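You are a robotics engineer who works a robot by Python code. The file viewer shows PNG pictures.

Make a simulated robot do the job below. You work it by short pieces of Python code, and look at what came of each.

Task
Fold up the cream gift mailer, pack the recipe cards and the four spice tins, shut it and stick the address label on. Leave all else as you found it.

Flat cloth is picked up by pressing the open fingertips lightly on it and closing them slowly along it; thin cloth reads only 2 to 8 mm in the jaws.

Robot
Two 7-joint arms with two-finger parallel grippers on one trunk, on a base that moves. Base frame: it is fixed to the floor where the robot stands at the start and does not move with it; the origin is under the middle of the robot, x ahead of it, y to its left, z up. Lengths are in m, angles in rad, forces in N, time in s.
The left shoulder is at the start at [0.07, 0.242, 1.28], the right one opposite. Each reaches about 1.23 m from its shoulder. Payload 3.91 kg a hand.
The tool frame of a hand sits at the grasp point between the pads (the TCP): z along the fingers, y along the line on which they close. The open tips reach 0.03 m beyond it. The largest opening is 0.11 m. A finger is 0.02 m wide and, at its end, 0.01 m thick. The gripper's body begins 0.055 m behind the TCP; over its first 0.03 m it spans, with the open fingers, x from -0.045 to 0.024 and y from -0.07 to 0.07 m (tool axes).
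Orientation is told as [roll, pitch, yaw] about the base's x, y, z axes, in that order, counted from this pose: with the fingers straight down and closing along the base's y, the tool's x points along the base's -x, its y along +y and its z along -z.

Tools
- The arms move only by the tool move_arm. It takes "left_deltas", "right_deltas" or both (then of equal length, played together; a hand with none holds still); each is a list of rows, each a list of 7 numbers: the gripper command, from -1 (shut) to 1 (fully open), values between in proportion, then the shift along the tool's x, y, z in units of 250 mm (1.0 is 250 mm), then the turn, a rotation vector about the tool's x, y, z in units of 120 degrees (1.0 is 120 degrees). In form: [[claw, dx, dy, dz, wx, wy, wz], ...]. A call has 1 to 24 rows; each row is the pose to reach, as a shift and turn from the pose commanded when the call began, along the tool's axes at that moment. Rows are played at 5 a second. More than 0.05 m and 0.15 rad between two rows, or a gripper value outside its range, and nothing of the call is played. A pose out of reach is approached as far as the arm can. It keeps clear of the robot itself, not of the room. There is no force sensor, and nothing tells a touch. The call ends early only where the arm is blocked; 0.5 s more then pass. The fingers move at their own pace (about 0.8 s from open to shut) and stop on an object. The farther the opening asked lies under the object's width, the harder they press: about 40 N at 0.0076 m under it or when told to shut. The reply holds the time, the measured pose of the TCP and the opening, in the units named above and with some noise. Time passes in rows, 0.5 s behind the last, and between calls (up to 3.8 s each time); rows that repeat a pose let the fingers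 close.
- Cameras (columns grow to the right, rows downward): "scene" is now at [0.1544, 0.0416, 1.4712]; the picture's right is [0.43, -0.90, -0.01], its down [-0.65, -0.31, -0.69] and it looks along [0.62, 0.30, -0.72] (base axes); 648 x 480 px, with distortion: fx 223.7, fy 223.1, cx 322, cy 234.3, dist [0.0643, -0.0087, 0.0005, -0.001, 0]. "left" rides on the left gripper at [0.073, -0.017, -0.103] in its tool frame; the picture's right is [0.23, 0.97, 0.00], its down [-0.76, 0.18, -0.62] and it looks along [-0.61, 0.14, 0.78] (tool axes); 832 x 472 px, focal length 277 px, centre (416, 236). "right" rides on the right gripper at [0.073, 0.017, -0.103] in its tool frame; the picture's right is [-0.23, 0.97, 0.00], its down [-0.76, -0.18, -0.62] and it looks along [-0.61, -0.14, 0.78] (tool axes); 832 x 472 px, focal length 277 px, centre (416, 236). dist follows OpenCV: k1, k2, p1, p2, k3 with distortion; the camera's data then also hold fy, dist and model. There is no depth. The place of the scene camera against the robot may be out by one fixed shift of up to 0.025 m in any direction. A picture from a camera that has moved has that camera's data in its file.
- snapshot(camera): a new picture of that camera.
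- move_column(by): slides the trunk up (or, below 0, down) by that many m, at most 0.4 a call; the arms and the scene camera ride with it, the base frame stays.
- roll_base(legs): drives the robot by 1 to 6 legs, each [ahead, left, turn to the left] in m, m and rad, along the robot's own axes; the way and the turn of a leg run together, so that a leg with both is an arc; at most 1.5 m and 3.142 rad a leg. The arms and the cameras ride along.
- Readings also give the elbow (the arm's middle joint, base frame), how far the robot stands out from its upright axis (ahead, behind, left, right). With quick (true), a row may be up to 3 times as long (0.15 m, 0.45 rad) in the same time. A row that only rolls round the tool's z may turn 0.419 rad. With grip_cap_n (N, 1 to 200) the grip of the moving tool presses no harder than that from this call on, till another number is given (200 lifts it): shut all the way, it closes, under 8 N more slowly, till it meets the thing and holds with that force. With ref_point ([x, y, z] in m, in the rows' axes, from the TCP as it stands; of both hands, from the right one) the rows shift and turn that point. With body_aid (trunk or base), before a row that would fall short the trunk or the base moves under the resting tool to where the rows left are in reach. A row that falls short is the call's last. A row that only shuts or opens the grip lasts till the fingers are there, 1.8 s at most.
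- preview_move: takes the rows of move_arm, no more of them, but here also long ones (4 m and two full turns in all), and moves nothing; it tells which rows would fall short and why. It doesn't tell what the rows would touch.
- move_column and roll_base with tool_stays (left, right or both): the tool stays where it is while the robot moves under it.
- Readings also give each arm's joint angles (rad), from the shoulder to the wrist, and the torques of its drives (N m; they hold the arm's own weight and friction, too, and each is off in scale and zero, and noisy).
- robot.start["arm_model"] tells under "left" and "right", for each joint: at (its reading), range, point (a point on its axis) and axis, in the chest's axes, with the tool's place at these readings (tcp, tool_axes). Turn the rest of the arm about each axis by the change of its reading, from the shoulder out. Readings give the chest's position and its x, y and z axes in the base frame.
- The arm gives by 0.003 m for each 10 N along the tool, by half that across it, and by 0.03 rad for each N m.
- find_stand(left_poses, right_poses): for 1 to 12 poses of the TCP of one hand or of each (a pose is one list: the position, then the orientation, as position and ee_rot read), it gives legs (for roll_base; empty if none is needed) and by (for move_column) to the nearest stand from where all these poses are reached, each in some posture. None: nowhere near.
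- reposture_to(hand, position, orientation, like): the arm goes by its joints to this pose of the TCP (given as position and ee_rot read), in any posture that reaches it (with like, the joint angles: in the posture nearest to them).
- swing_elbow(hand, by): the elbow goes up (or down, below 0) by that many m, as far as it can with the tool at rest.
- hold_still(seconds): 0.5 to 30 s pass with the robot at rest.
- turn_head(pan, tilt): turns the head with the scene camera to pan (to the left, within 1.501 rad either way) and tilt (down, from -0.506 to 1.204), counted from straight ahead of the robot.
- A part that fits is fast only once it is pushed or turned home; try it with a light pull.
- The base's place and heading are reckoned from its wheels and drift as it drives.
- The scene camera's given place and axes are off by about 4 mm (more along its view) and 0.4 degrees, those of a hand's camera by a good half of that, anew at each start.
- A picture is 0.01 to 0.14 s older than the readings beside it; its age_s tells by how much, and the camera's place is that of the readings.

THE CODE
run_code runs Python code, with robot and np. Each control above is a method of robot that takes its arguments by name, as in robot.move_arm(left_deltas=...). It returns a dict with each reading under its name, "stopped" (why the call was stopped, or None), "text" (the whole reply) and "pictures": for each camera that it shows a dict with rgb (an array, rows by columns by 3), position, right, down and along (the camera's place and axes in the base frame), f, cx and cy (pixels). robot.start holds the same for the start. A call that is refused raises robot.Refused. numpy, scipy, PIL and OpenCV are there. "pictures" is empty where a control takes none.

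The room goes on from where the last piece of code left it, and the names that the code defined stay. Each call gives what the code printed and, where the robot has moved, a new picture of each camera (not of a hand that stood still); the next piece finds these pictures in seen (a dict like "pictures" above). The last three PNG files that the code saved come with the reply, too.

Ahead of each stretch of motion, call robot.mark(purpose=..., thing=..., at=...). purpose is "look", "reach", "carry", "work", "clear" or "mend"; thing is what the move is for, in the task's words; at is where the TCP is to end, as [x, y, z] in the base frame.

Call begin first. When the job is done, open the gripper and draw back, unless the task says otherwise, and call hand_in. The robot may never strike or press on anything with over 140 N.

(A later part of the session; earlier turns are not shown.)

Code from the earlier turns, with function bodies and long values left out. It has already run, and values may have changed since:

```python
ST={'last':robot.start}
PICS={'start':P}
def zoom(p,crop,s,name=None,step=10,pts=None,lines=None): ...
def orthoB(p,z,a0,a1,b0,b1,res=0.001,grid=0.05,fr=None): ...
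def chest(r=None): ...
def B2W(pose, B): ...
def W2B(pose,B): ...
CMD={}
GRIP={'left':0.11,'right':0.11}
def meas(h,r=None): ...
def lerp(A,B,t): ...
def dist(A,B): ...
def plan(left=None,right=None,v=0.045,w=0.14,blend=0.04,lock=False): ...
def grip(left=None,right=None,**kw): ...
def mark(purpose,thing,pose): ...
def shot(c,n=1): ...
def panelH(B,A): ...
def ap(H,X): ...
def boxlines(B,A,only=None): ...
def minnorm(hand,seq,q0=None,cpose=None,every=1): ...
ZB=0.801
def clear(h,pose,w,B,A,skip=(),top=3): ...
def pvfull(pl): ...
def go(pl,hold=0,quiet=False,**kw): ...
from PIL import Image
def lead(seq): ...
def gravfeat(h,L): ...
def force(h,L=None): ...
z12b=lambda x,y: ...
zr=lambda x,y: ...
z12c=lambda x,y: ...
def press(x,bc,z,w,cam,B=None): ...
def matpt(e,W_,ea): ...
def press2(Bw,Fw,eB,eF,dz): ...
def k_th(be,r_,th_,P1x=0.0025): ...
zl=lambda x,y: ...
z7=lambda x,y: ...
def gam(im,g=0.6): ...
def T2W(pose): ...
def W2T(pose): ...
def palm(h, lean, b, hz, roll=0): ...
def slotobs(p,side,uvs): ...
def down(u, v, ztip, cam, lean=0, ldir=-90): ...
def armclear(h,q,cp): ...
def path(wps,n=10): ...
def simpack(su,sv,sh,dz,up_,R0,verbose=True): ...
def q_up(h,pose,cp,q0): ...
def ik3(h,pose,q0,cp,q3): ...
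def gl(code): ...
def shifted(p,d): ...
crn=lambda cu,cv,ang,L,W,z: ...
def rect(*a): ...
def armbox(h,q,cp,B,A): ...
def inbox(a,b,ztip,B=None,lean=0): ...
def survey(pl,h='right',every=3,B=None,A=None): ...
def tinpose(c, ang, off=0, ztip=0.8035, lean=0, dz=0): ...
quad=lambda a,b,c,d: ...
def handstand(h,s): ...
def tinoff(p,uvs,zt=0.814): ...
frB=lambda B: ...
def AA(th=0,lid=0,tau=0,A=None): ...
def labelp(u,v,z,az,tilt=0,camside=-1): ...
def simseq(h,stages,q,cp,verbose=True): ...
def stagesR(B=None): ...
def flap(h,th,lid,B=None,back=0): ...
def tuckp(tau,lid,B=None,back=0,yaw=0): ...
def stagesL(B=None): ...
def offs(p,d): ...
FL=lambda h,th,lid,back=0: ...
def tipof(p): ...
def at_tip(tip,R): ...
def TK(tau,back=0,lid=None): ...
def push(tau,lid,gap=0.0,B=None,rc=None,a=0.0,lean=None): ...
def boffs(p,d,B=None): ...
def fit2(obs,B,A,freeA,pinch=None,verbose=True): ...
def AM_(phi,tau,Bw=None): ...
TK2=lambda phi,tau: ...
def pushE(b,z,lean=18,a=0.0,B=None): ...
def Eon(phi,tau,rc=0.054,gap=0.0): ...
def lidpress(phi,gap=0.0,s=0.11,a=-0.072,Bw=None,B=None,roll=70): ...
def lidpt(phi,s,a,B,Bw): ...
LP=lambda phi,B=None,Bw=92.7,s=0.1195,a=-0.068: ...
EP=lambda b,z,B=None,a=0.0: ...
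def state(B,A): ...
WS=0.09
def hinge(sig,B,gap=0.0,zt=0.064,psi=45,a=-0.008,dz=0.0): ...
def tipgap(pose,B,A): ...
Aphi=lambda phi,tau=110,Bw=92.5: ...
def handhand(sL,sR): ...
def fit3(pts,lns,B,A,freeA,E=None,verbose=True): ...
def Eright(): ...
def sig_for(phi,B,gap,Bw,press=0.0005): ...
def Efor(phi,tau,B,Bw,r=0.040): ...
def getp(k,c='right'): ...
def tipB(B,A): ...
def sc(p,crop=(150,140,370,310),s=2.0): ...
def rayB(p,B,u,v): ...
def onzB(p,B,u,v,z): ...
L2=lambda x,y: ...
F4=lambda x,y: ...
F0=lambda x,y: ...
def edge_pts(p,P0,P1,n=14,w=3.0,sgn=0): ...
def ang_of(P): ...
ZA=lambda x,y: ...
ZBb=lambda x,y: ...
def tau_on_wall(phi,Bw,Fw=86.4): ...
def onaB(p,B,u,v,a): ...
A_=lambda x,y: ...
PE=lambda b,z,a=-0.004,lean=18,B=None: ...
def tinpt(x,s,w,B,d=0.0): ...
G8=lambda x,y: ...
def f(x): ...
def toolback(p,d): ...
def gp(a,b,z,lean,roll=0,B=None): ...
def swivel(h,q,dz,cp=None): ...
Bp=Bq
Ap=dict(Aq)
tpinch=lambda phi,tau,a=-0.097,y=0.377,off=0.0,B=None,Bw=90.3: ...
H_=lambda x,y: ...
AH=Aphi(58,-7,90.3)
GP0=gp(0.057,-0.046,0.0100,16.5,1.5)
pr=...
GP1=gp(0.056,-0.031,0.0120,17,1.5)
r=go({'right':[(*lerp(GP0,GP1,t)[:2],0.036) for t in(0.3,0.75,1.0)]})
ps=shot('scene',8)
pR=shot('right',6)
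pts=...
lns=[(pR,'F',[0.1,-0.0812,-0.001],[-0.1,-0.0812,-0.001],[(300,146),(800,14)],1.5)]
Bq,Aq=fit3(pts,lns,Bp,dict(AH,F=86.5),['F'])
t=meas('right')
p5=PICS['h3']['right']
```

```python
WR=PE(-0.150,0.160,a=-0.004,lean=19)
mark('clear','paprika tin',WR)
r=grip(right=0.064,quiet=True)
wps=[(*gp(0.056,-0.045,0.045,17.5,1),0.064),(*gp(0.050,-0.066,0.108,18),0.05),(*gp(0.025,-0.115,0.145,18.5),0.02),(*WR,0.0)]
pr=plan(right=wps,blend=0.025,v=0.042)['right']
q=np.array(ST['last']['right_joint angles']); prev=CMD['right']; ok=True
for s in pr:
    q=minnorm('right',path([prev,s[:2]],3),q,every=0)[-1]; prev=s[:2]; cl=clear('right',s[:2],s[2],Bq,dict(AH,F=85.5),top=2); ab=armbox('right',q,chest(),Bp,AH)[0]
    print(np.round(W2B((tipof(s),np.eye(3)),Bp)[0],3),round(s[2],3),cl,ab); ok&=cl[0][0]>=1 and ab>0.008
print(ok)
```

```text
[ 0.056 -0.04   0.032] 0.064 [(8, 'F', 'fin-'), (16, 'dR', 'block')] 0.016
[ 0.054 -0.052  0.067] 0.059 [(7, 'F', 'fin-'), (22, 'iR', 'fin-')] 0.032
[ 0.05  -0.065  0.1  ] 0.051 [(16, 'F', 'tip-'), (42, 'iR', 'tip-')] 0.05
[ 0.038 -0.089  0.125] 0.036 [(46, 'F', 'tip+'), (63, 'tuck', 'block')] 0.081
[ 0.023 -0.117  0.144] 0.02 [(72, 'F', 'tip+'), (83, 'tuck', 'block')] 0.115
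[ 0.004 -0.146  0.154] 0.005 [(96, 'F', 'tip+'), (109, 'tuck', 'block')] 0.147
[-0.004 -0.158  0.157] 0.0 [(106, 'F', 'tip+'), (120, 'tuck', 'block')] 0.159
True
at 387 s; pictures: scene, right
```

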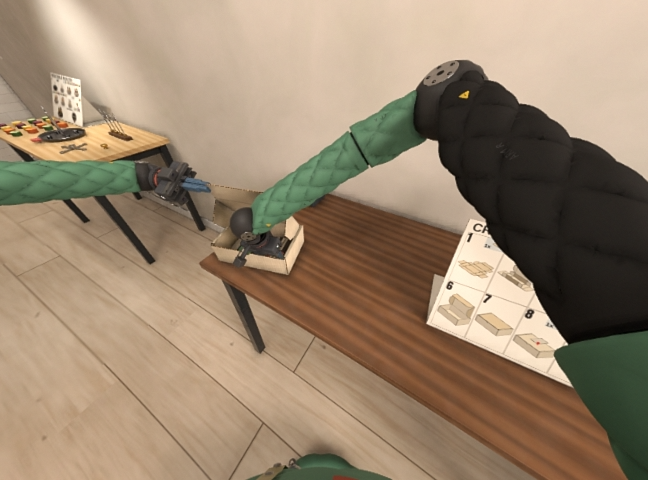

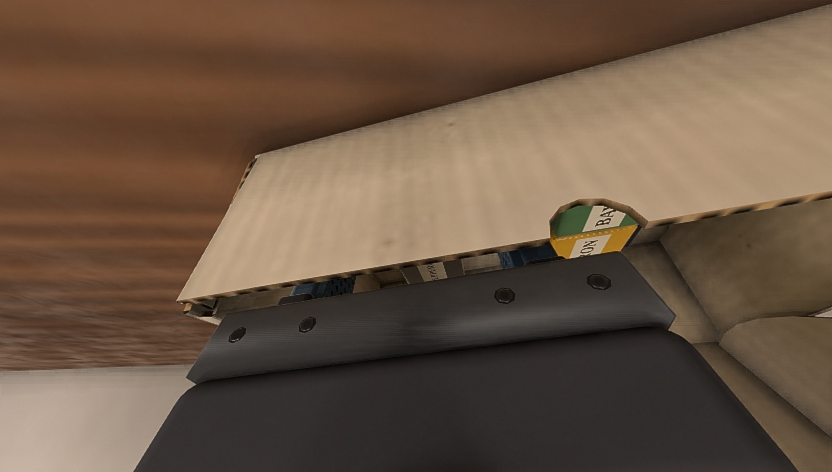

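```python
r=go({'right':pr}); print(force('left'),force('right'))
ps=shot('scene',10); pR=shot('right',10); pL=shot('left',2); PICS['h7']=dict(scene=ps,right=pR,left=pL)
zoom(ps,(190,160,320,290),7,'/tmp/a.png')
zoom(dict(pR,rgb=gam(pR['rgb'],0.7)),(250,80,650,320),3.2,'/tmp/b.png',lines=boxlines(Bp,Ap,['F']))
```

```text
left tcp(table) [0.0446 0.0963 1.0686] err mm [ 0.9 -0.7  1.3] deg [-0.1  0.   0.2] grip 0.0019 q [ 1.78  1.09 -2.11  1.61  0.15  1.39  0.76] tau [37.05, -8.95, 24.55, 2.06, 1.78, 0.47, -0.37] elbow [-0.07 -0.42  1.25]
right tcp(table) [ 0.1948 -0.0094  0.9866] err mm [-1.4  1.1  0. ] deg [ 0.  -0.1  0.4] grip 0.0433 q [ 1.96 -0.1  -1.96  1.87 -1.6   1.25 -0.92] tau [42.29, 9.44, 16.39, -5.2, -0.45, 0.14, -0.27] elbow [0.57 0.21 1.4 ]
clock 388.8 chest z 1.2128
[-1.7 -2.1  1.9] [ 0.4 -1.1 -0.6]
at 391 s; pictures: scene, right, a.png, b.png
```

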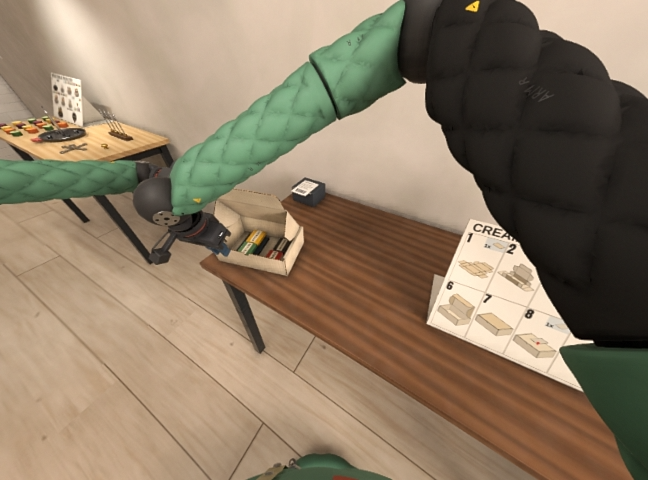

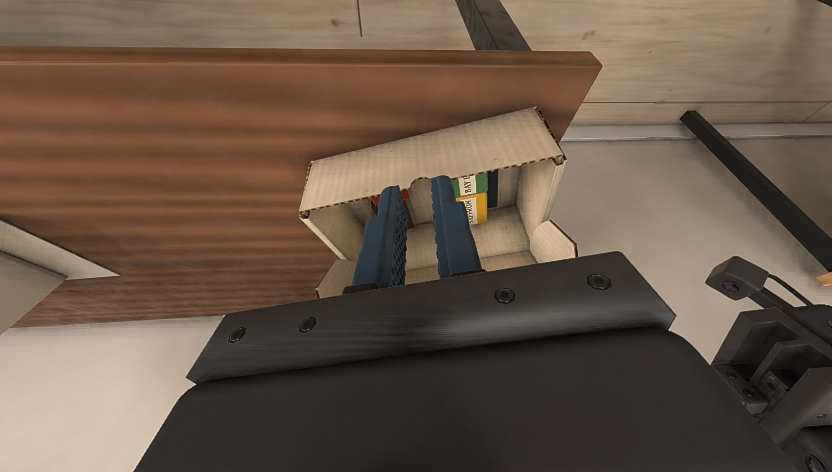

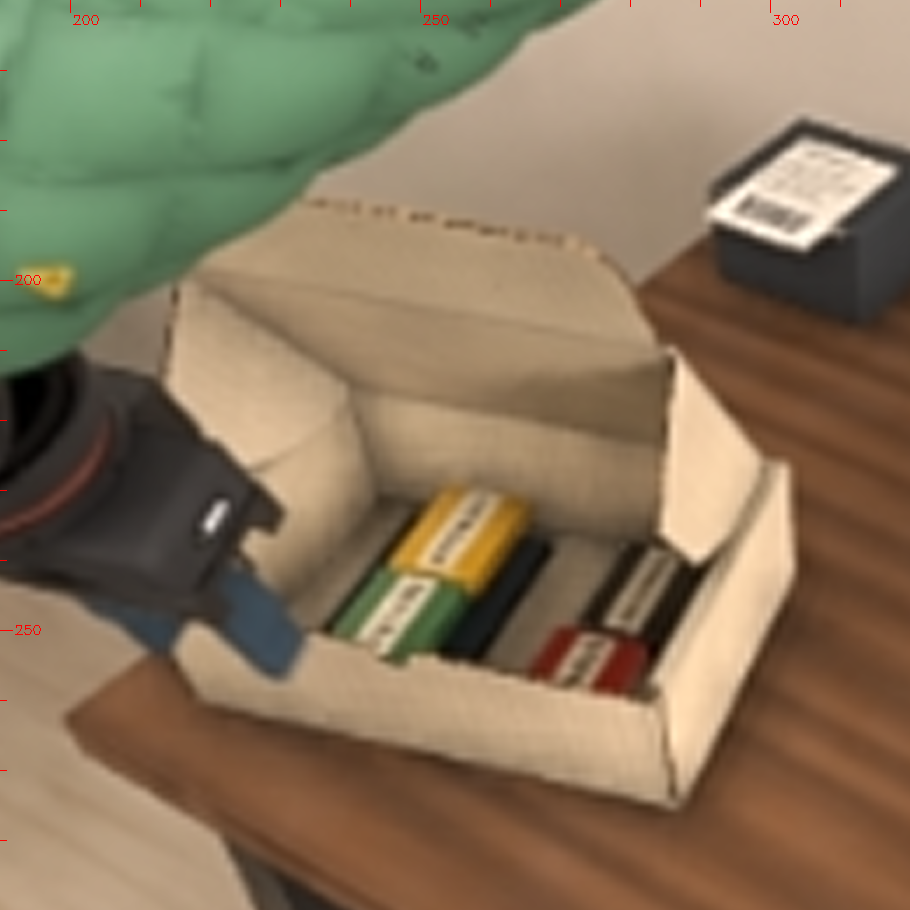

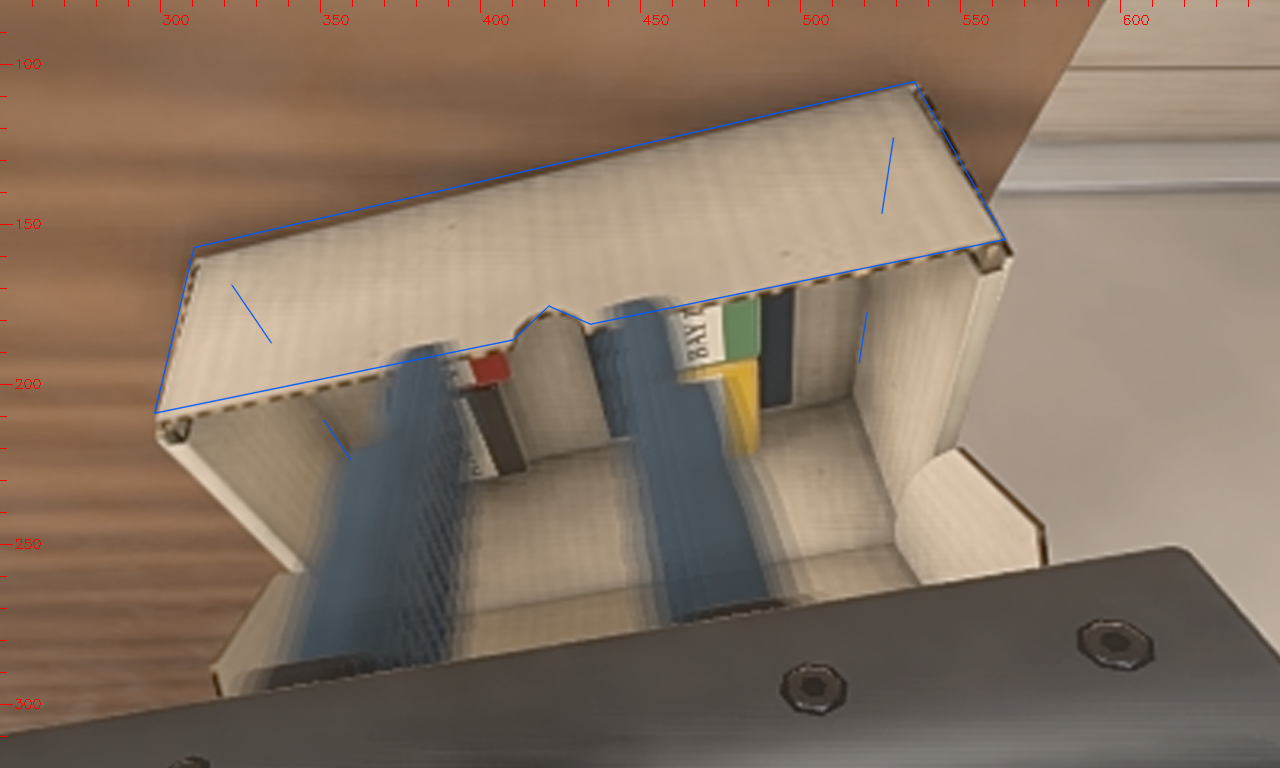

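```python
pR=shot('right',6)
pts=[(pR,'F',[0.1247,-0.0812,0],*H_(199,260),1),(pR,'F',[-0.1247,-0.0812,0],*H_(914,86),1),(pR,'F',[0.1247,-0.1614,0],*H_(158,420),1),(pR,'F',[-0.1247,-0.1614,0],*H_(1003,241),1),(pR,'base',[-0.119,0.080,0.001],*H_(853,398),1.5)]
Bq,Aq=fit3(pts,[],Bp,dict(AH,F=86.2),['F'])
print('floor corner',np.round(onzB(pR,Bq,*H_(853,398),0.001),4),'junction mid',np.round(onzB(pR,Bq,*H_(580,451),0.001),4))
ims=[gam(orthoB(pR,ZB+z,-0.13,0.13,-0.03,0.09,res=0.0002,grid=0.01,fr=frB(Bq)),0.6) for z in(0.0155,0.0245)]
Image.fromarray(np.vstack(ims)).save('/tmp/a.png')
Hn=panelH(Bq,Aphi(58,-7,90.3))['tuck']; t=meas('left'); Hi_=np.linalg.inv(Hn); print('left tip on tuck',np.round(ap(Hi_,tipof(t)),4),np.round((Hi_[:3,:3]@t[1]).T,3).tolist())
```

```text
B [ 0.1596  0.1549 14.4336] {'F': 85.8} res [ 0.1 -0.4 -0.6  0.1 -1.   1.   1.1  0.2  0.5  0.4]
floor corner [-0.1177  0.0781  0.001 ] junction mid [0.013  0.0784 0.001 ]
left tip on tuck [-0.096   0.3785  0.0004] [[0.004, -1.0, 0.002], [0.011, -0.002, -1.0], [1.0, 0.004, 0.011]]
at 391 s; pictures: a.png
```

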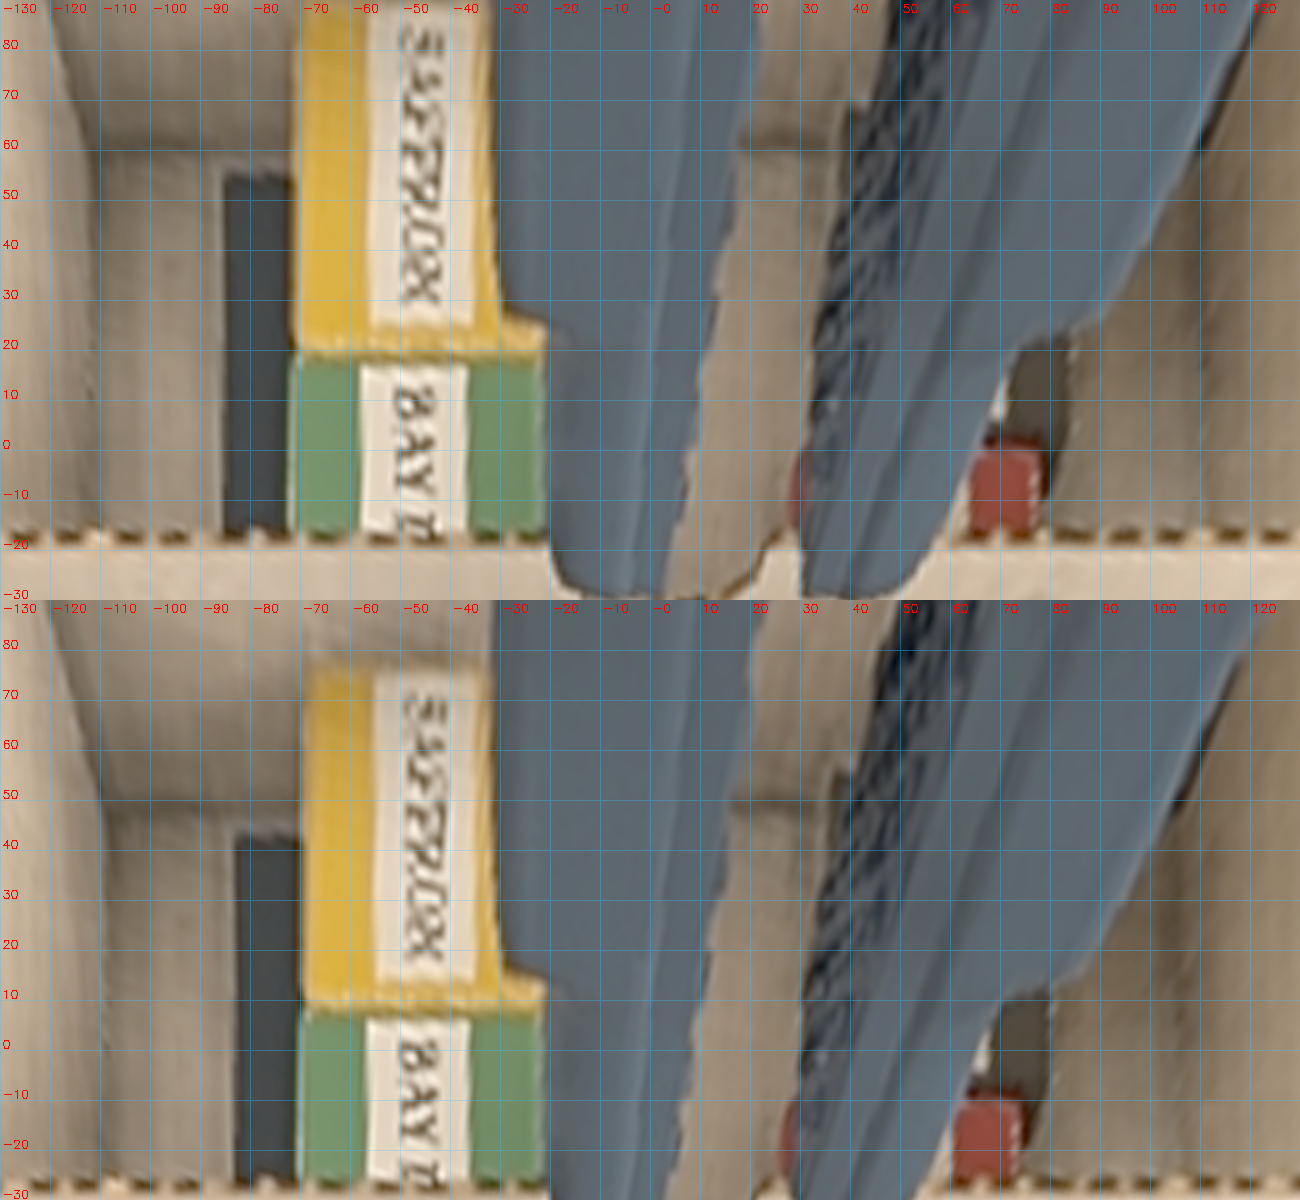

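```python
Bp=Bq; Ap=dict(Ap,F=85.8)
tp2=lambda phi,tau: tpinch(phi,tau,a=-0.096,y=0.3780,off=0.0002)
n=16; ts_=np.cumsum(np.r_[0.6,np.ones(n-2),0.6]); ts_/=ts_[-1]
sched=[(58-(58-36)*t**0.85,-7+104*t) for t in ts_]+[(35,91),(34,84),(33.3,80),(33.3,80),(33.3,80)]
ls=[(*tp2(*s),0.0) for s in sched]
Et=Efor(33.3,80,Bp,90.3,0.040); print(Et)
TO=PE(Et[1]-0.0005,Et[2]+0.0005,a=-0.003)
rs=[(*CMD['right'],0.0)]*(len(ls)-4)+[(*lerp(CMD['right'],TO,t)[:2],0.0) for t in(0.2,0.55,0.88,1.0)]
pl={'left':ls,'right':rs}; prev=CMD['left']; worst=[]
for s,l_,r_ in zip(sched,ls,rs):
    A_2=Aphi(*s,90.3); worst.append((round(dist(prev,l_[:2])[1],3),clear('left',l_[:2],0.002,Bp,A_2,skip=('tuck',),top=1)[0],clear('right',r_[:2],0,Bp,A_2,top=1)[0],handhand(l_,r_))); prev=l_[:2]
for w_ in worst[::2]+worst[-6:]: print(w_)
print(pvfull(pl))
```

```text
[-0.005  -0.081   0.1396]
(0.097, (44, 'lid', 'fin+'), (101, 'F', 'tip+'), 0.107)
(0.148, (44, 'lid', 'fin+'), (78, 'tuck', 'block'), 0.09)
(0.146, (44, 'lid', 'fin+'), (67, 'tuck', 'block'), 0.086)
(0.144, (42, 'dL', 'fin-'), (61, 'tuck', 'fin+'), 0.085)
(0.143, (33, 'dL', 'fin-'), (47, 'tuck', 'tip+'), 0.091)
(0.142, (23, 'dL', 'fin-'), (43, 'tuck', 'tip+'), 0.091)
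(0.142, (11, 'dL', 'fin-'), (56, 'tuck', 'tip+'), 0.096)
(0.141, (0, 'dL', 'fin-'), (76, 'tuck', 'tip+'), 0.105)
(0.087, (1, 'dL', 'fin-'), (76, 'tuck', 'tip+'), 0.105)
(0.058, (11, 'dL', 'fin-'), (30, 'tuck', 'tip+'), 0.084)
(0.0, (11, 'dL', 'fin-'), (1, 'tuck', 'tip+'), 0.077)
(0.085, (-1, 'dL', 'fin-'), (82, 'tuck', 'tip+'), 0.109)
(0.087, (1, 'dL', 'fin-'), (76, 'tuck', 'tip+'), 0.105)
(0.105, (7, 'dL', 'fin-'), (56, 'tuck', 'tip+'), 0.094)
(0.058, (11, 'dL', 'fin-'), (30, 'tuck', 'tip+'), 0.084)
(0.0, (11, 'dL', 'fin-'), (9, 'tuck', 'tip+'), 0.078)
(0.0, (11, 'dL', 'fin-'), (1, 'tuck', 'tip+'), 0.077)
every row is in reach
at 391 s; pictures: scene, right
```

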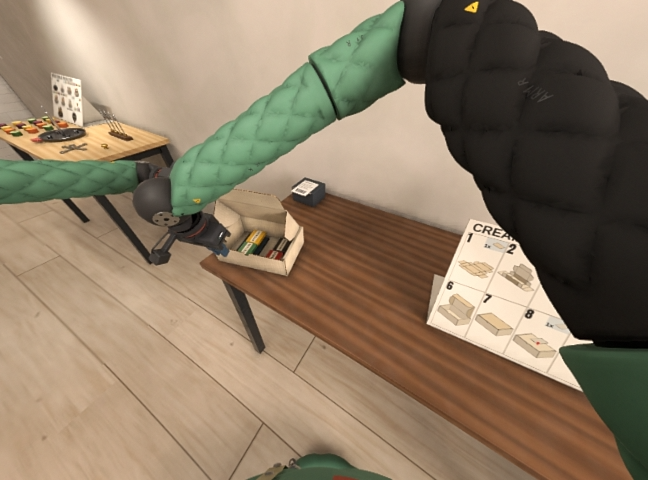

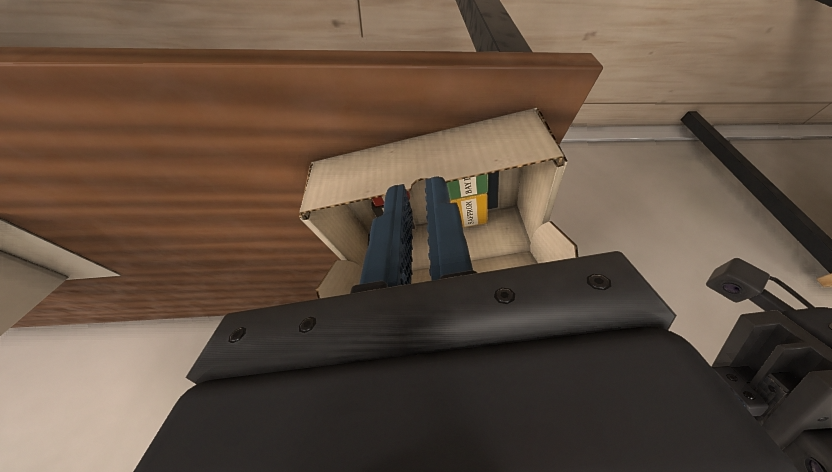

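```python
sched=[(58-(58-36)*t**0.85,-7+102*t) for t in ts_]+[(35,90),(34,84),(33.3,80),(33.3,80),(33.3,80)]
ls=[(*tp2(*s),0.0) for s in sched]; pl={'left':ls,'right':rs}
mark('work','mailer lid and tuck flap',ls[-1])
r=go(pl,grip_cap_n=200); print(force('left'),force('right'))
ps=shot('scene',3); pR=shot('right',4); pL=shot('left',2); PICS['i0']=dict(scene=ps,right=pR,left=pL)
Ag=dict(Aphi(33.3,80,90.3))
zoom(dict(pR,rgb=gam(pR['rgb'],0.8)),(200,0,760,320),2.2,'/tmp/b.png',lines=boxlines(Bp,Ag,['F'])+[tuple(ap(panelH(Bp,Ag)['tuck'],np.array([[-0.094,0.395,0],[0.094,0.395,0]])))])
```

```text
left tcp(table) [0.0596 0.0355 0.9261] err mm [-0.7  0.7 -0.8] deg [ 0.2 -0.   0. ] grip 0.0018 q [ 1.34  1.18 -1.8   1.64 -0.04  1.36 -1.27] tau [35.98, 10.98, 24.91, 4.4, 2.04, 0.9, -0.56] elbow [-0.07 -0.47  1.15]
right tcp(table) [0.1804 0.0588 0.9648] err mm [-0.9  0.3 -2.2] deg [ 0.1 -0.1 -0.1] grip 0.0 q [ 1.92 -0.04 -2.    1.79 -1.62  1.22 -1.05] tau [46.41, 7.01, 16.02, -3.82, -0.27, 0.06, -0.35] elbow [0.59 0.23 1.38]
clock 395.7 chest z 1.211
[ 2.7 -0.8 -2. ] [-1.6 -0.2 -1. ]
at 396 s; pictures: scene, right, left, b.png
```

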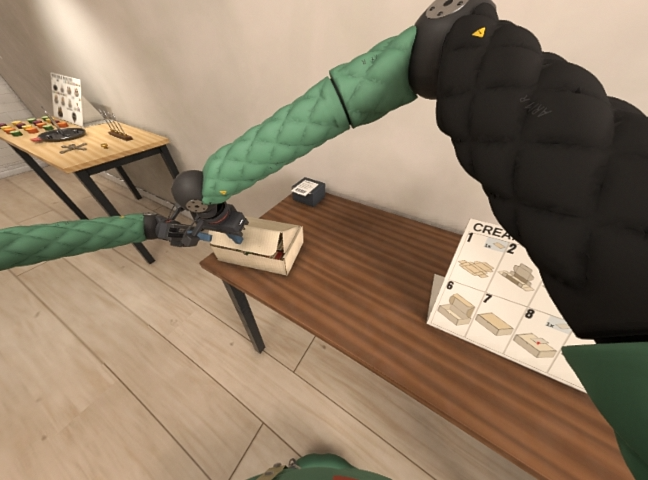

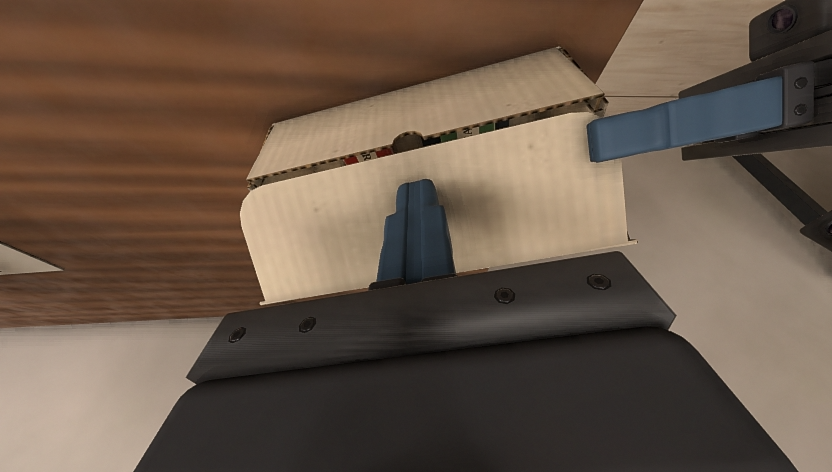

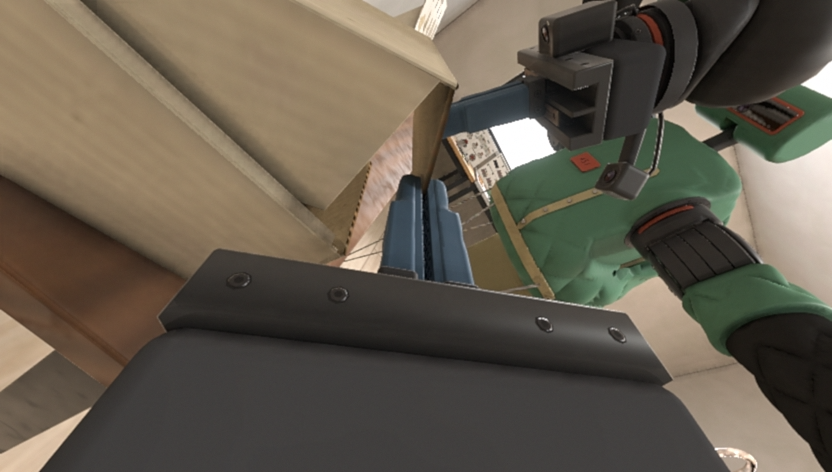

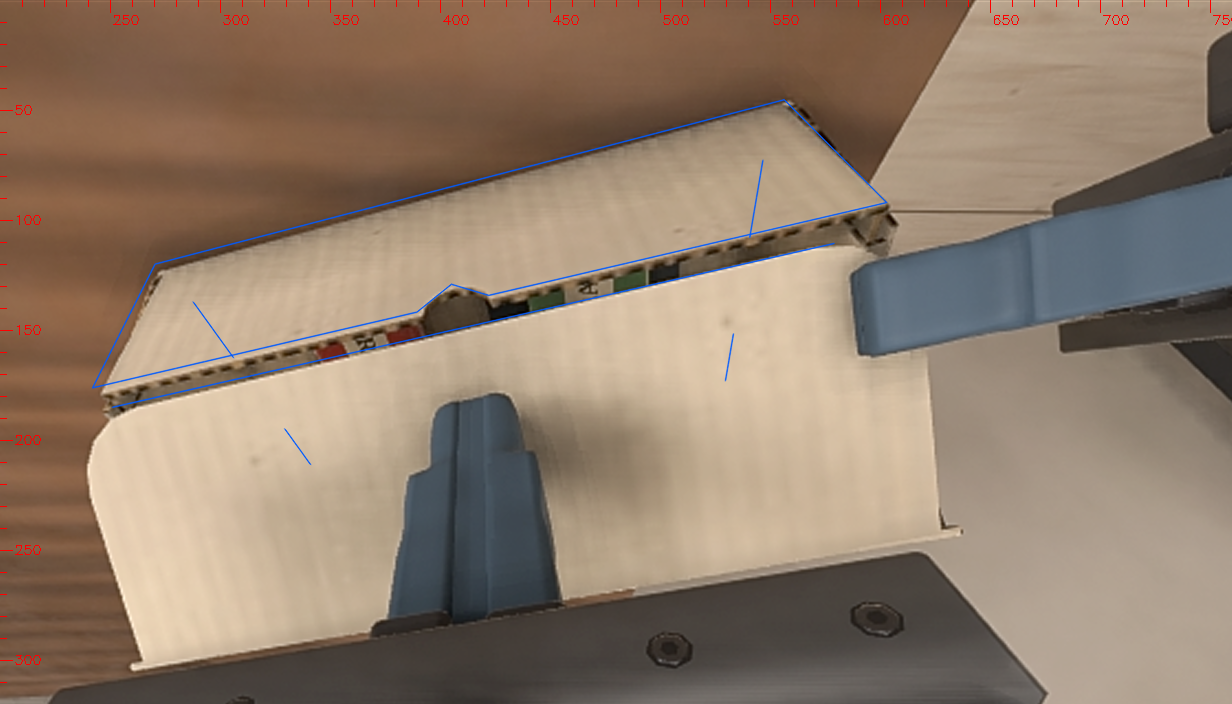

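```python
H1=hinge(44,Bp,0.020)
out=tpinch(33.3,80,a=-0.142,y=0.378,off=-0.003)
w1=boffs(toolback(H1,0.045),[0,0,0.012],Bp); mid=lerp(w1,out,0.5); w2=at_tip(B2W(([-0.140,-0.005,0.180],np.eye(3)),Bp)[0],mid[1])
G_keep=GRIP['left']; GRIP['left']=0.020
plA=plan(left=[(*out,0.024),(*tpinch(33.3,76,a=-0.156,y=0.36),0.03),(*w2,0.06),(*w1,WS),(*H1,WS)],blend=0.035); GRIP['left']=G_keep
Bs_=(Bp[0]-0.003,Bp[1]+0.012,Bp[2],0,0,0)
for s in plA['left']: print(np.round(W2B((tipof(s),np.eye(3)),Bp)[0],3),round(s[2],3),clear('left',s[:2],s[2],Bp,Ag,top=2),clear('left',s[:2],s[2],Bs_,Aphi(30,70,90.3),top=1),handhand(s,(*CMD['right'],0)))
print(pvfull(plA))
```

```text
[-0.122 -0.093  0.127] 0.022 [(11, 'dL', 'tip-'), (12, 'tuck', 'tip-')] [(9, 'tuck', 'tip-')] 0.091
[-0.153 -0.078  0.142] 0.031 [(33, 'dL', 'tip-'), (41, 'tuck', 'tip-')] [(34, 'dL', 'tip-')] 0.104
[-0.149 -0.051  0.157] 0.042 [(29, 'dL', 'tip-'), (29, 'lid', 'tip-')] [(29, 'dL', 'tip-')] 0.097
[-0.143 -0.025  0.169] 0.052 [(26, 'dL', 'tip-'), (26, 'lid', 'tip-')] [(26, 'dL', 'tip-')] 0.097
[-0.129  0.003  0.174] 0.062 [(23, 'dL', 'tip-'), (23, 'lid', 'tip-')] [(22, 'dL', 'tip-')] 0.099
[-0.1    0.031  0.163] 0.071 [(24, 'lid', 'tip-'), (27, 'dL', 'tip-')] [(21, 'lid', 'tip-')] 0.103
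[-0.072  0.057  0.151] 0.079 [(28, 'B', 'tip-'), (28, 'lid', 'tip-')] [(22, 'lid', 'tip-')] 0.118
[-0.042  0.082  0.137] 0.087 [(32, 'B', 'tip-'), (34, 'lid', 'tip-')] [(23, 'B', 'tip-')] 0.127
[-0.012  0.078  0.111] 0.09 [(24, 'B', 'tip-'), (25, 'lid', 'tip+')] [(12, 'B', 'tip-')] 0.115
[-0.001  0.071  0.099] 0.09 [(11, 'lid', 'tip+'), (17, 'B', 'tip-')] [(5, 'B', 'tip-')] 0.108
every row is in reach
at 396 s; pictures: scene
```

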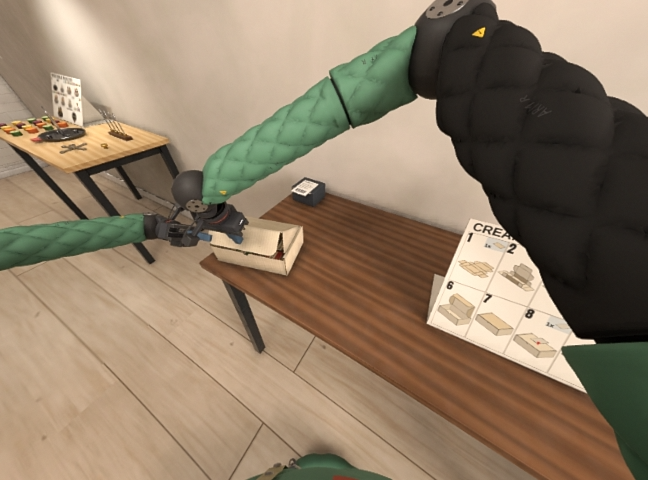

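```python
mark('reach','mailer lid and back wall',H1)
r=grip(left=0.020,quiet=True)
r=go(plA); print(force('left'),force('right'))
ps=shot('scene',3); pL=shot('left',2); pR=shot('right',4); PICS['i1']=dict(scene=ps,left=pL,right=pR)
zoom(pL,(200,0,700,330),2.2,'/tmp/a.png',lines=boxlines(Bp,Ag,['lid','B']))
zoom(pR,(200,0,720,340),2.2,'/tmp/b.png',lines=boxlines(Bp,Ag,['F']))
```

```text
left tcp(table) [0.1148 0.2325 0.9162] err mm [-1.6  0.3  0.9] deg [ 0.1 -0.1  0.2] grip 0.0901 q [ 1.54  0.66 -1.9   1.25 -0.52  1.63 -1.08] tau [53.1, 1.74, 22.77, 1.51, 1.55, 0.61, -0.24] elbow [-0.02 -0.19  1.19]
right tcp(table) [0.1805 0.0585 0.9653] err mm [-0.8  0.  -1.7] deg [ 0.3  0.  -0.1] grip 0.0 q [ 1.92 -0.05 -2.    1.79 -1.61  1.22 -1.05] tau [44.8, 7.5, 17.41, -5.9, -0.23, 0.06, -0.41] elbow [0.58 0.23 1.38]
clock 398.8 chest z 1.2099
[-0.9  0.8  2.3] [ 1.6 -1.  -1.1]
at 399 s; pictures: scene, left, a.png, b.png
```

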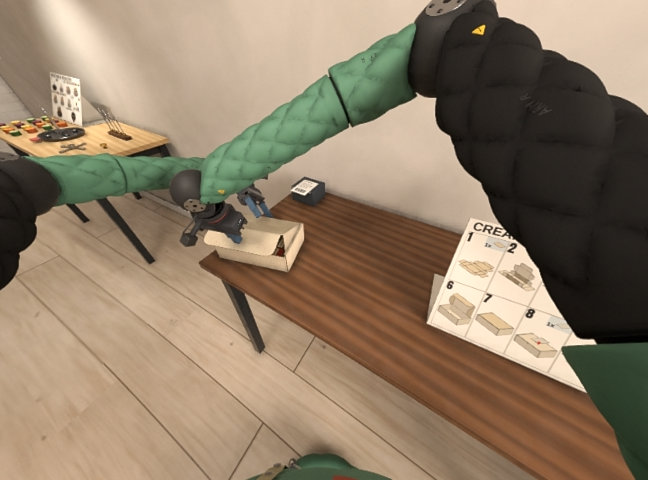

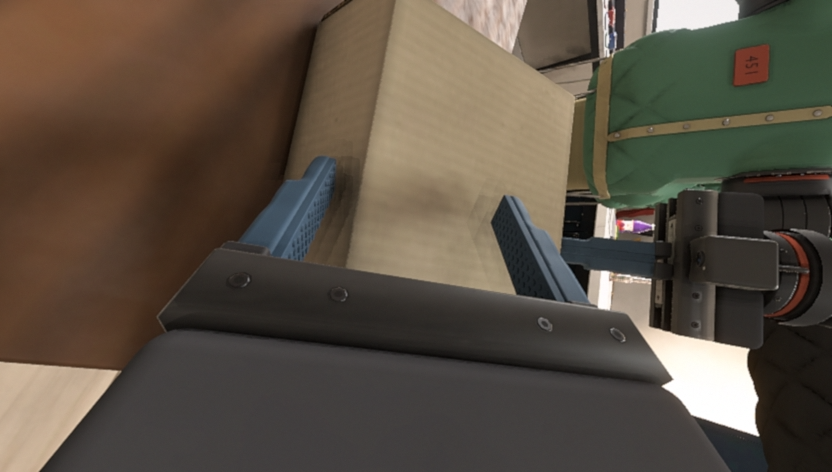

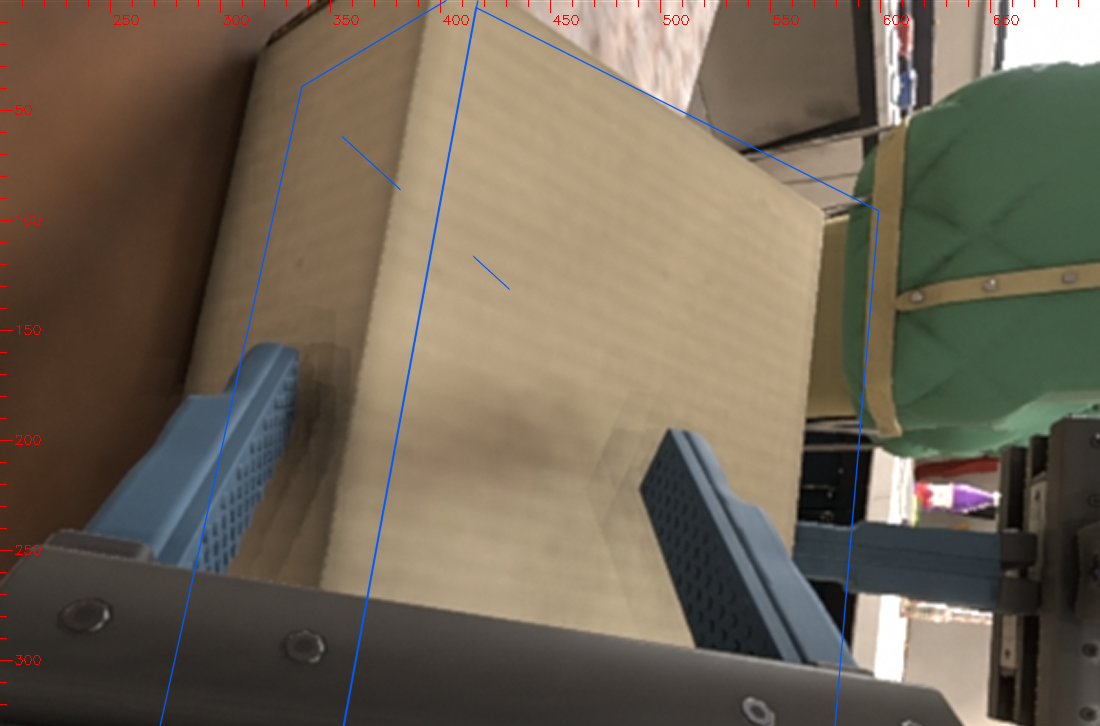

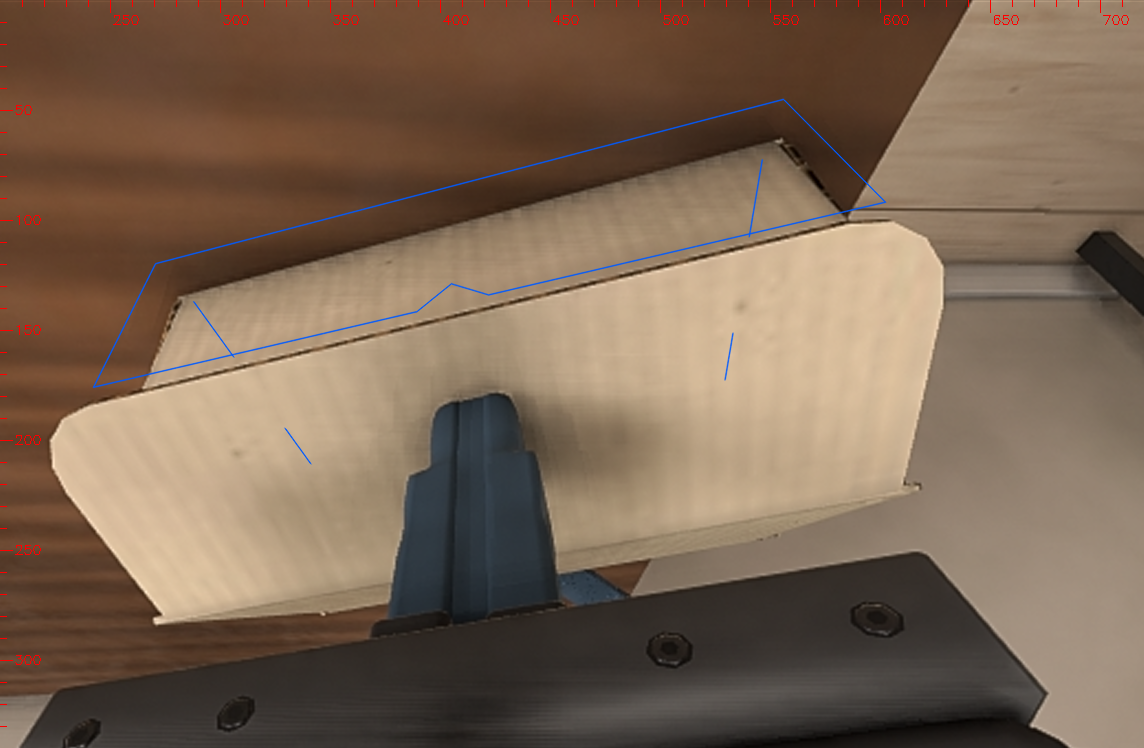

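```python
Z2=lambda x,y:(200+x/2.2,y/2.2)
pts=[(pR,'F',[0.1247,-0.0812,0],*Z2(180,298),1.5),(pR,'F',[-0.1247,-0.0812,0],*Z2(780,141),1.5),(pR,'lid',[-0.1178,0.3208,0],*Z2(920,487),1.5),(pR,'lid',[0.1178,0.3208,0],*Z2(155,621),1.5),
     (pL,'lid',[0.1178,0.3208,0],*Z2(824,212),1.5),(pL,'B',[0.1247,0.0812,0],*Z2(262,53),2)]
lns=[(pR,'tuck',[-0.09,0.395,0],[0.09,0.395,0],[Z2(150,388),Z2(840,223)],1.5),
     (pL,'B',[-0.05,0.1614,-0.001],[0.1,0.1614,-0.001],[Z2(320,585),Z2(430,5)],2)]
Bq,Aq=fit3(pts,lns,(Bp[0]-0.004,Bp[1]+0.016,Bp[2],0,0,0),Aphi(28,55,90.3),['lid','tuck','B'],E=Eright())
state(Bq,Aq); print(tipgap(meas('left'),Bq,Aq)); print(clear('left',meas('left'),0.09,Bq,Aq))
print('left offset from hinge(44,0):',np.round(W2B(CMD['left'],Bq)[0]-W2B(hinge(44,Bq,0.0),Bq)[0],4))
print('right cmd E',np.round(W2B((tipof(CMD['right'])-0.0085*CMD['right'][1][:,0],np.eye(3)),Bq)[0],4))
for phi,tau in((28,55),(29,66),(30,78),(31,90),(32,102),(32,114)):
    print(phi,tau,np.round(Efor(phi,tau,Bq,91,0.040),4),tipB(Bq,Aphi(phi,tau,91)))
```

```text
B [ 0.1543  0.1704 14.6635] {'lid': 62.8, 'tuck': 46.6, 'B': 90.9} res [ 0.5 -1.8 -1.3 -0.4  2.6  0.4 -3.3  0.7 -1.  -0.1 -1.6 -0.  -1.1 -0.2  3.   2.4  1. ]
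phi 26.2 tau 46.6 E on tuck [-0.0029  0.3572 -0.0005] E in box [-0.0029 -0.0974  0.1385] tuck tip [-0.     -0.1327  0.1248]
left tip corners on lid [[-0.0079, 0.1851, 0.0009], [-0.008, 0.2023, -0.0046], [0.0041, 0.1815, -0.0106], [0.004, 0.1986, -0.0161]]
[-0.008   0.0751  0.0144]
[(3, 'B', 'tip-'), (13, 'lid', 'tip+'), (38, 'dL', 'block')]
left offset from hinge(44,0): [0.0015 0.0038 0.    ]
right cmd E [-0.0022 -0.0978  0.1401]
28 55 [-0.005  -0.0973  0.1382] [ 0.     -0.1271  0.1213]
29 66 [-0.005  -0.0925  0.1346] [-0.     -0.1189  0.1128]
30 78 [-0.005  -0.0862  0.1311] [-0.     -0.1079  0.1047]
31 90 [-0.005  -0.0788  0.1287] [ 0.     -0.0951  0.0986]
32 102 [-0.005  -0.0705  0.1275] [-0.     -0.0808  0.0949]
32 114 [-0.005  -0.0624  0.1252] [-0.     -0.0657  0.0911]
at 399 s; pictures: none, as the robot has not moved
```

```python
Bp=Bq; Ap=dict(Aq)
def EE(phi,tau,r=0.037,lead=(0.0015,0.0005),Bw=91):
    e=Efor(phi,tau,Bp,Bw,r); return PE(e[1]+lead[0],e[2]+lead[1],a=-0.004)
H2=hinge(41,Bp,0.003)
seq=[(26.2,54),(26.2,64),(26.5,74),(28,83),(30.5,92)]
pl={'right':[(*EE(*s),0.0) for s in seq],'left':[(*lerp(CMD['left'],H2,0.6)[:2],WS)]+[(*H2,WS)]*4}
for s in pl['right']: print(np.round(W2B((tipof(s)-0.0085*s[1][:,0],np.eye(3)),Bp)[0],4))
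mark('work','mailer tuck flap',EE(32,114))
r=go(pl); print(force('left'),force('right'))
ps=shot('scene',3); pL=shot('left',2); pR=shot('right',4); PICS['i2']=dict(scene=ps,left=pL,right=pR)
Ag=Aphi(30.5,92,91)
zoom(pL,(200,0,700,330),2.2,'/tmp/a.png',lines=boxlines(Bp,Ag,['lid','B']))
zoom(pR,(200,0,720,340),2.2,'/tmp/b.png',lines=boxlines(Bp,Ag,['F'])+[tuple(ap(panelH(Bp,Ag)['tuck'],np.array([[-0.094,0.395,0],[0.094,0.395,0]])))])
```

```text
[-0.004  -0.0952  0.1351]
[-0.004  -0.0919  0.1295]
[-0.004  -0.0875  0.1255]
[-0.004  -0.0819  0.126 ]
[-0.004  -0.075   0.1297]
left tcp(table) [0.1151 0.2304 0.9154] err mm [-0.8  1.8  0.9] deg [0.6 0.2 0.2] grip 0.0903 q [ 1.54  0.68 -1.89  1.28 -0.55  1.58 -1.11] tau [49.59, 3.16, 20.0, 5.17, 1.27, 1.84, -0.31] elbow [-0.02 -0.2   1.19]
right tcp(table) [0.1738 0.0771 0.9571] err mm [-0.1 -2.9  0.5] deg [-0.1 -0.   0.3] grip 0.0 q [ 1.9  -0.04 -2.02  1.75 -1.62  1.2  -1.1 ] tau [46.25, 9.68, 13.63, -8.1, -1.34, 0.53, -0.5] elbow [0.58 0.23 1.37]
clock 400.3 chest z 1.2146
[-4.3 10.   3.5] [ 2.8 -7.3  2.5]
at 400 s; pictures: scene, right, left, a.png, b.png
```

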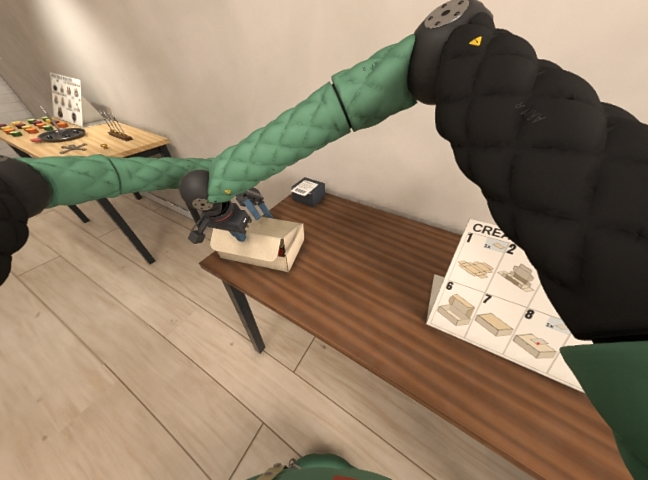

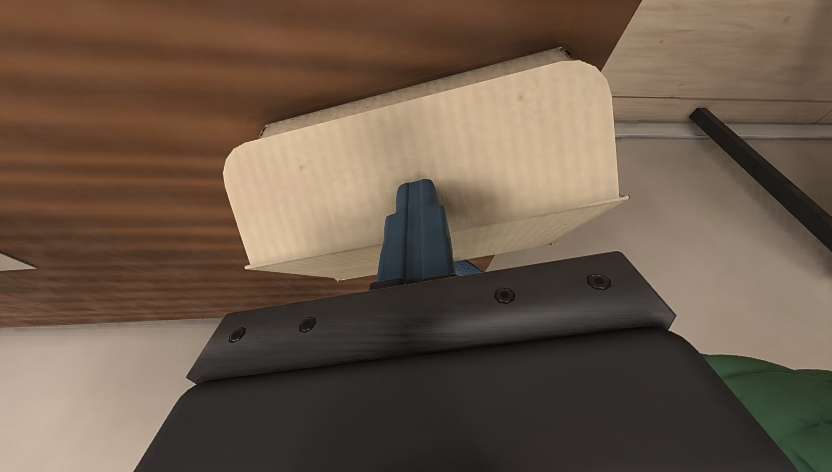

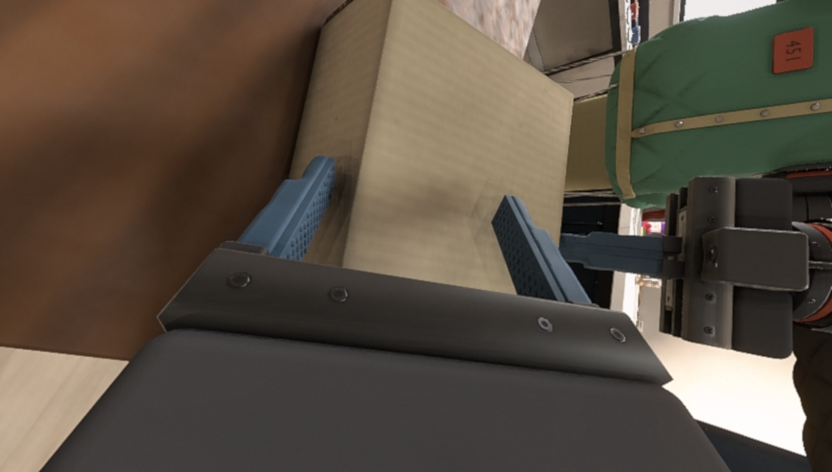

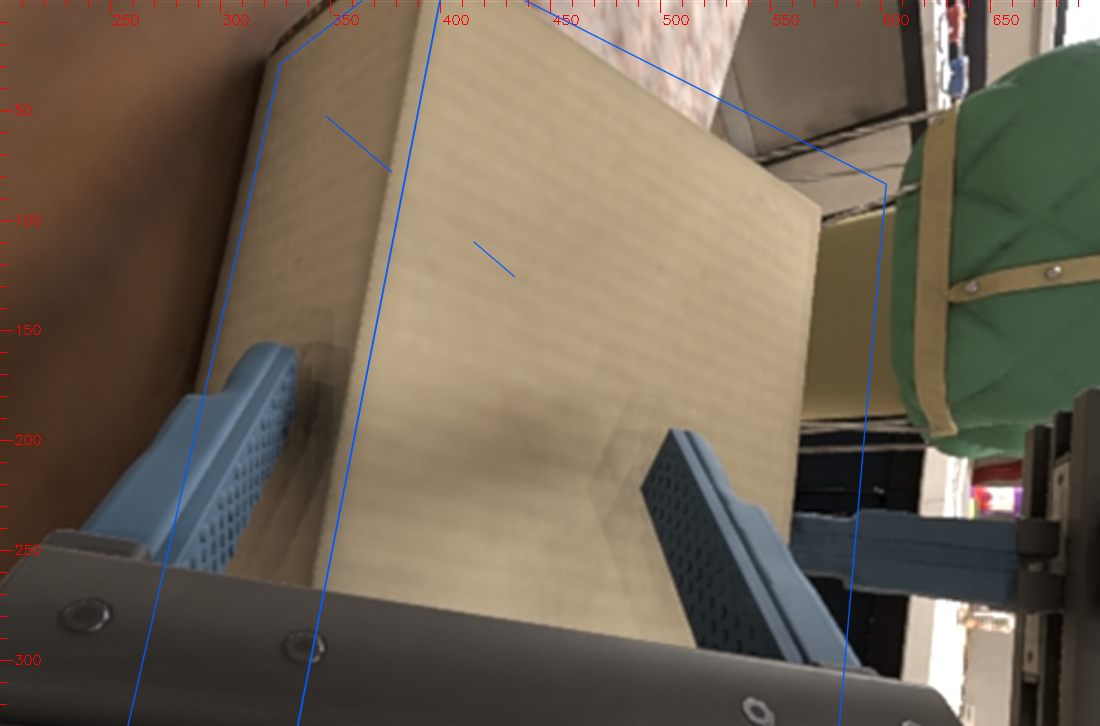

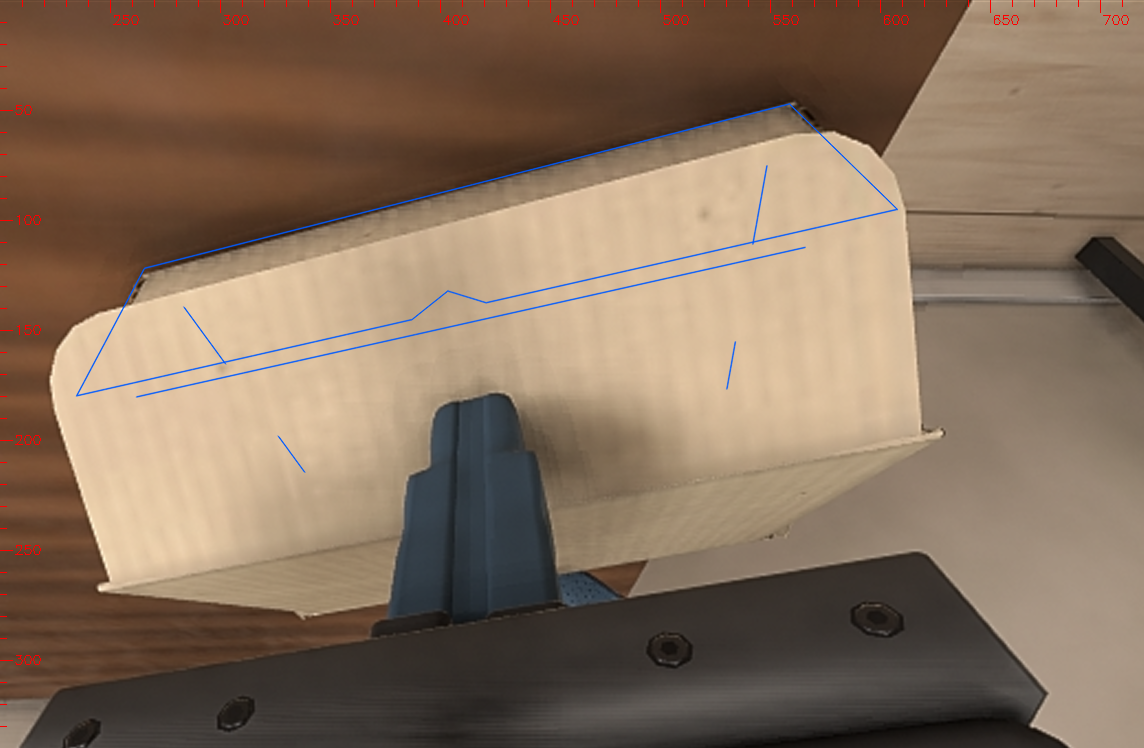

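```python
pts=[(pR,'F',[0.1247,-0.0812,0],*Z2(143,272),1.5),(pR,'F',[-0.1247,-0.0812,0],*Z2(794,104),1.5),(pR,'lid',[-0.1178,0.3208,0],*Z2(943,433),1.5),(pR,'lid',[0.1178,0.3208,0],*Z2(100,587),1.5),
     (pL,'lid',[0.1178,0.3208,0],*Z2(821,208),1.5),(pL,'B',[0.1247,0.0812,0],*Z2(268,60),2)]
lns=[(pR,'tuck',[-0.09,0.395,0],[0.09,0.395,0],[Z2(150,301),Z2(780,138)],1.5),
     (pL,'B',[-0.05,0.1614,-0.001],[0.1,0.1614,-0.001],[Z2(311,585),Z2(422,5)],2)]
Bq,Aq=fit3(pts,lns,Bp,Aphi(22,65,90.3),['lid','tuck','B'],E=Eright())
state(Bq,Aq); print(tipgap(meas('left'),Bq,Aq))
zoom(ps,(190,160,320,290),7,'/tmp/a.png')
```

```text
B [ 0.1535  0.172  15.0468] {'lid': 67.6, 'tuck': 67.7, 'B': 90.1} res [ 1.5 -0.9 -2.4 -0.6  2.  -0.4 -2.4  0.4 -0.2  0.1 -0.1  0.2 -0.6  0.2  2.   1.5 -0.5]
phi 22.3 tau 67.7 E on tuck [-0.005   0.3374 -0.002 ] E in box [-0.005  -0.0796  0.1302] tuck tip [ 0.     -0.1186  0.0878]
left tip corners on lid [[-0.0075, 0.1877, 0.0019], [-0.0075, 0.2048, -0.0037], [0.0045, 0.1839, -0.0095], [0.0045, 0.2011, -0.0151]]
[-0.0076  0.0776  0.0137]
at 400 s; pictures: a.png
```

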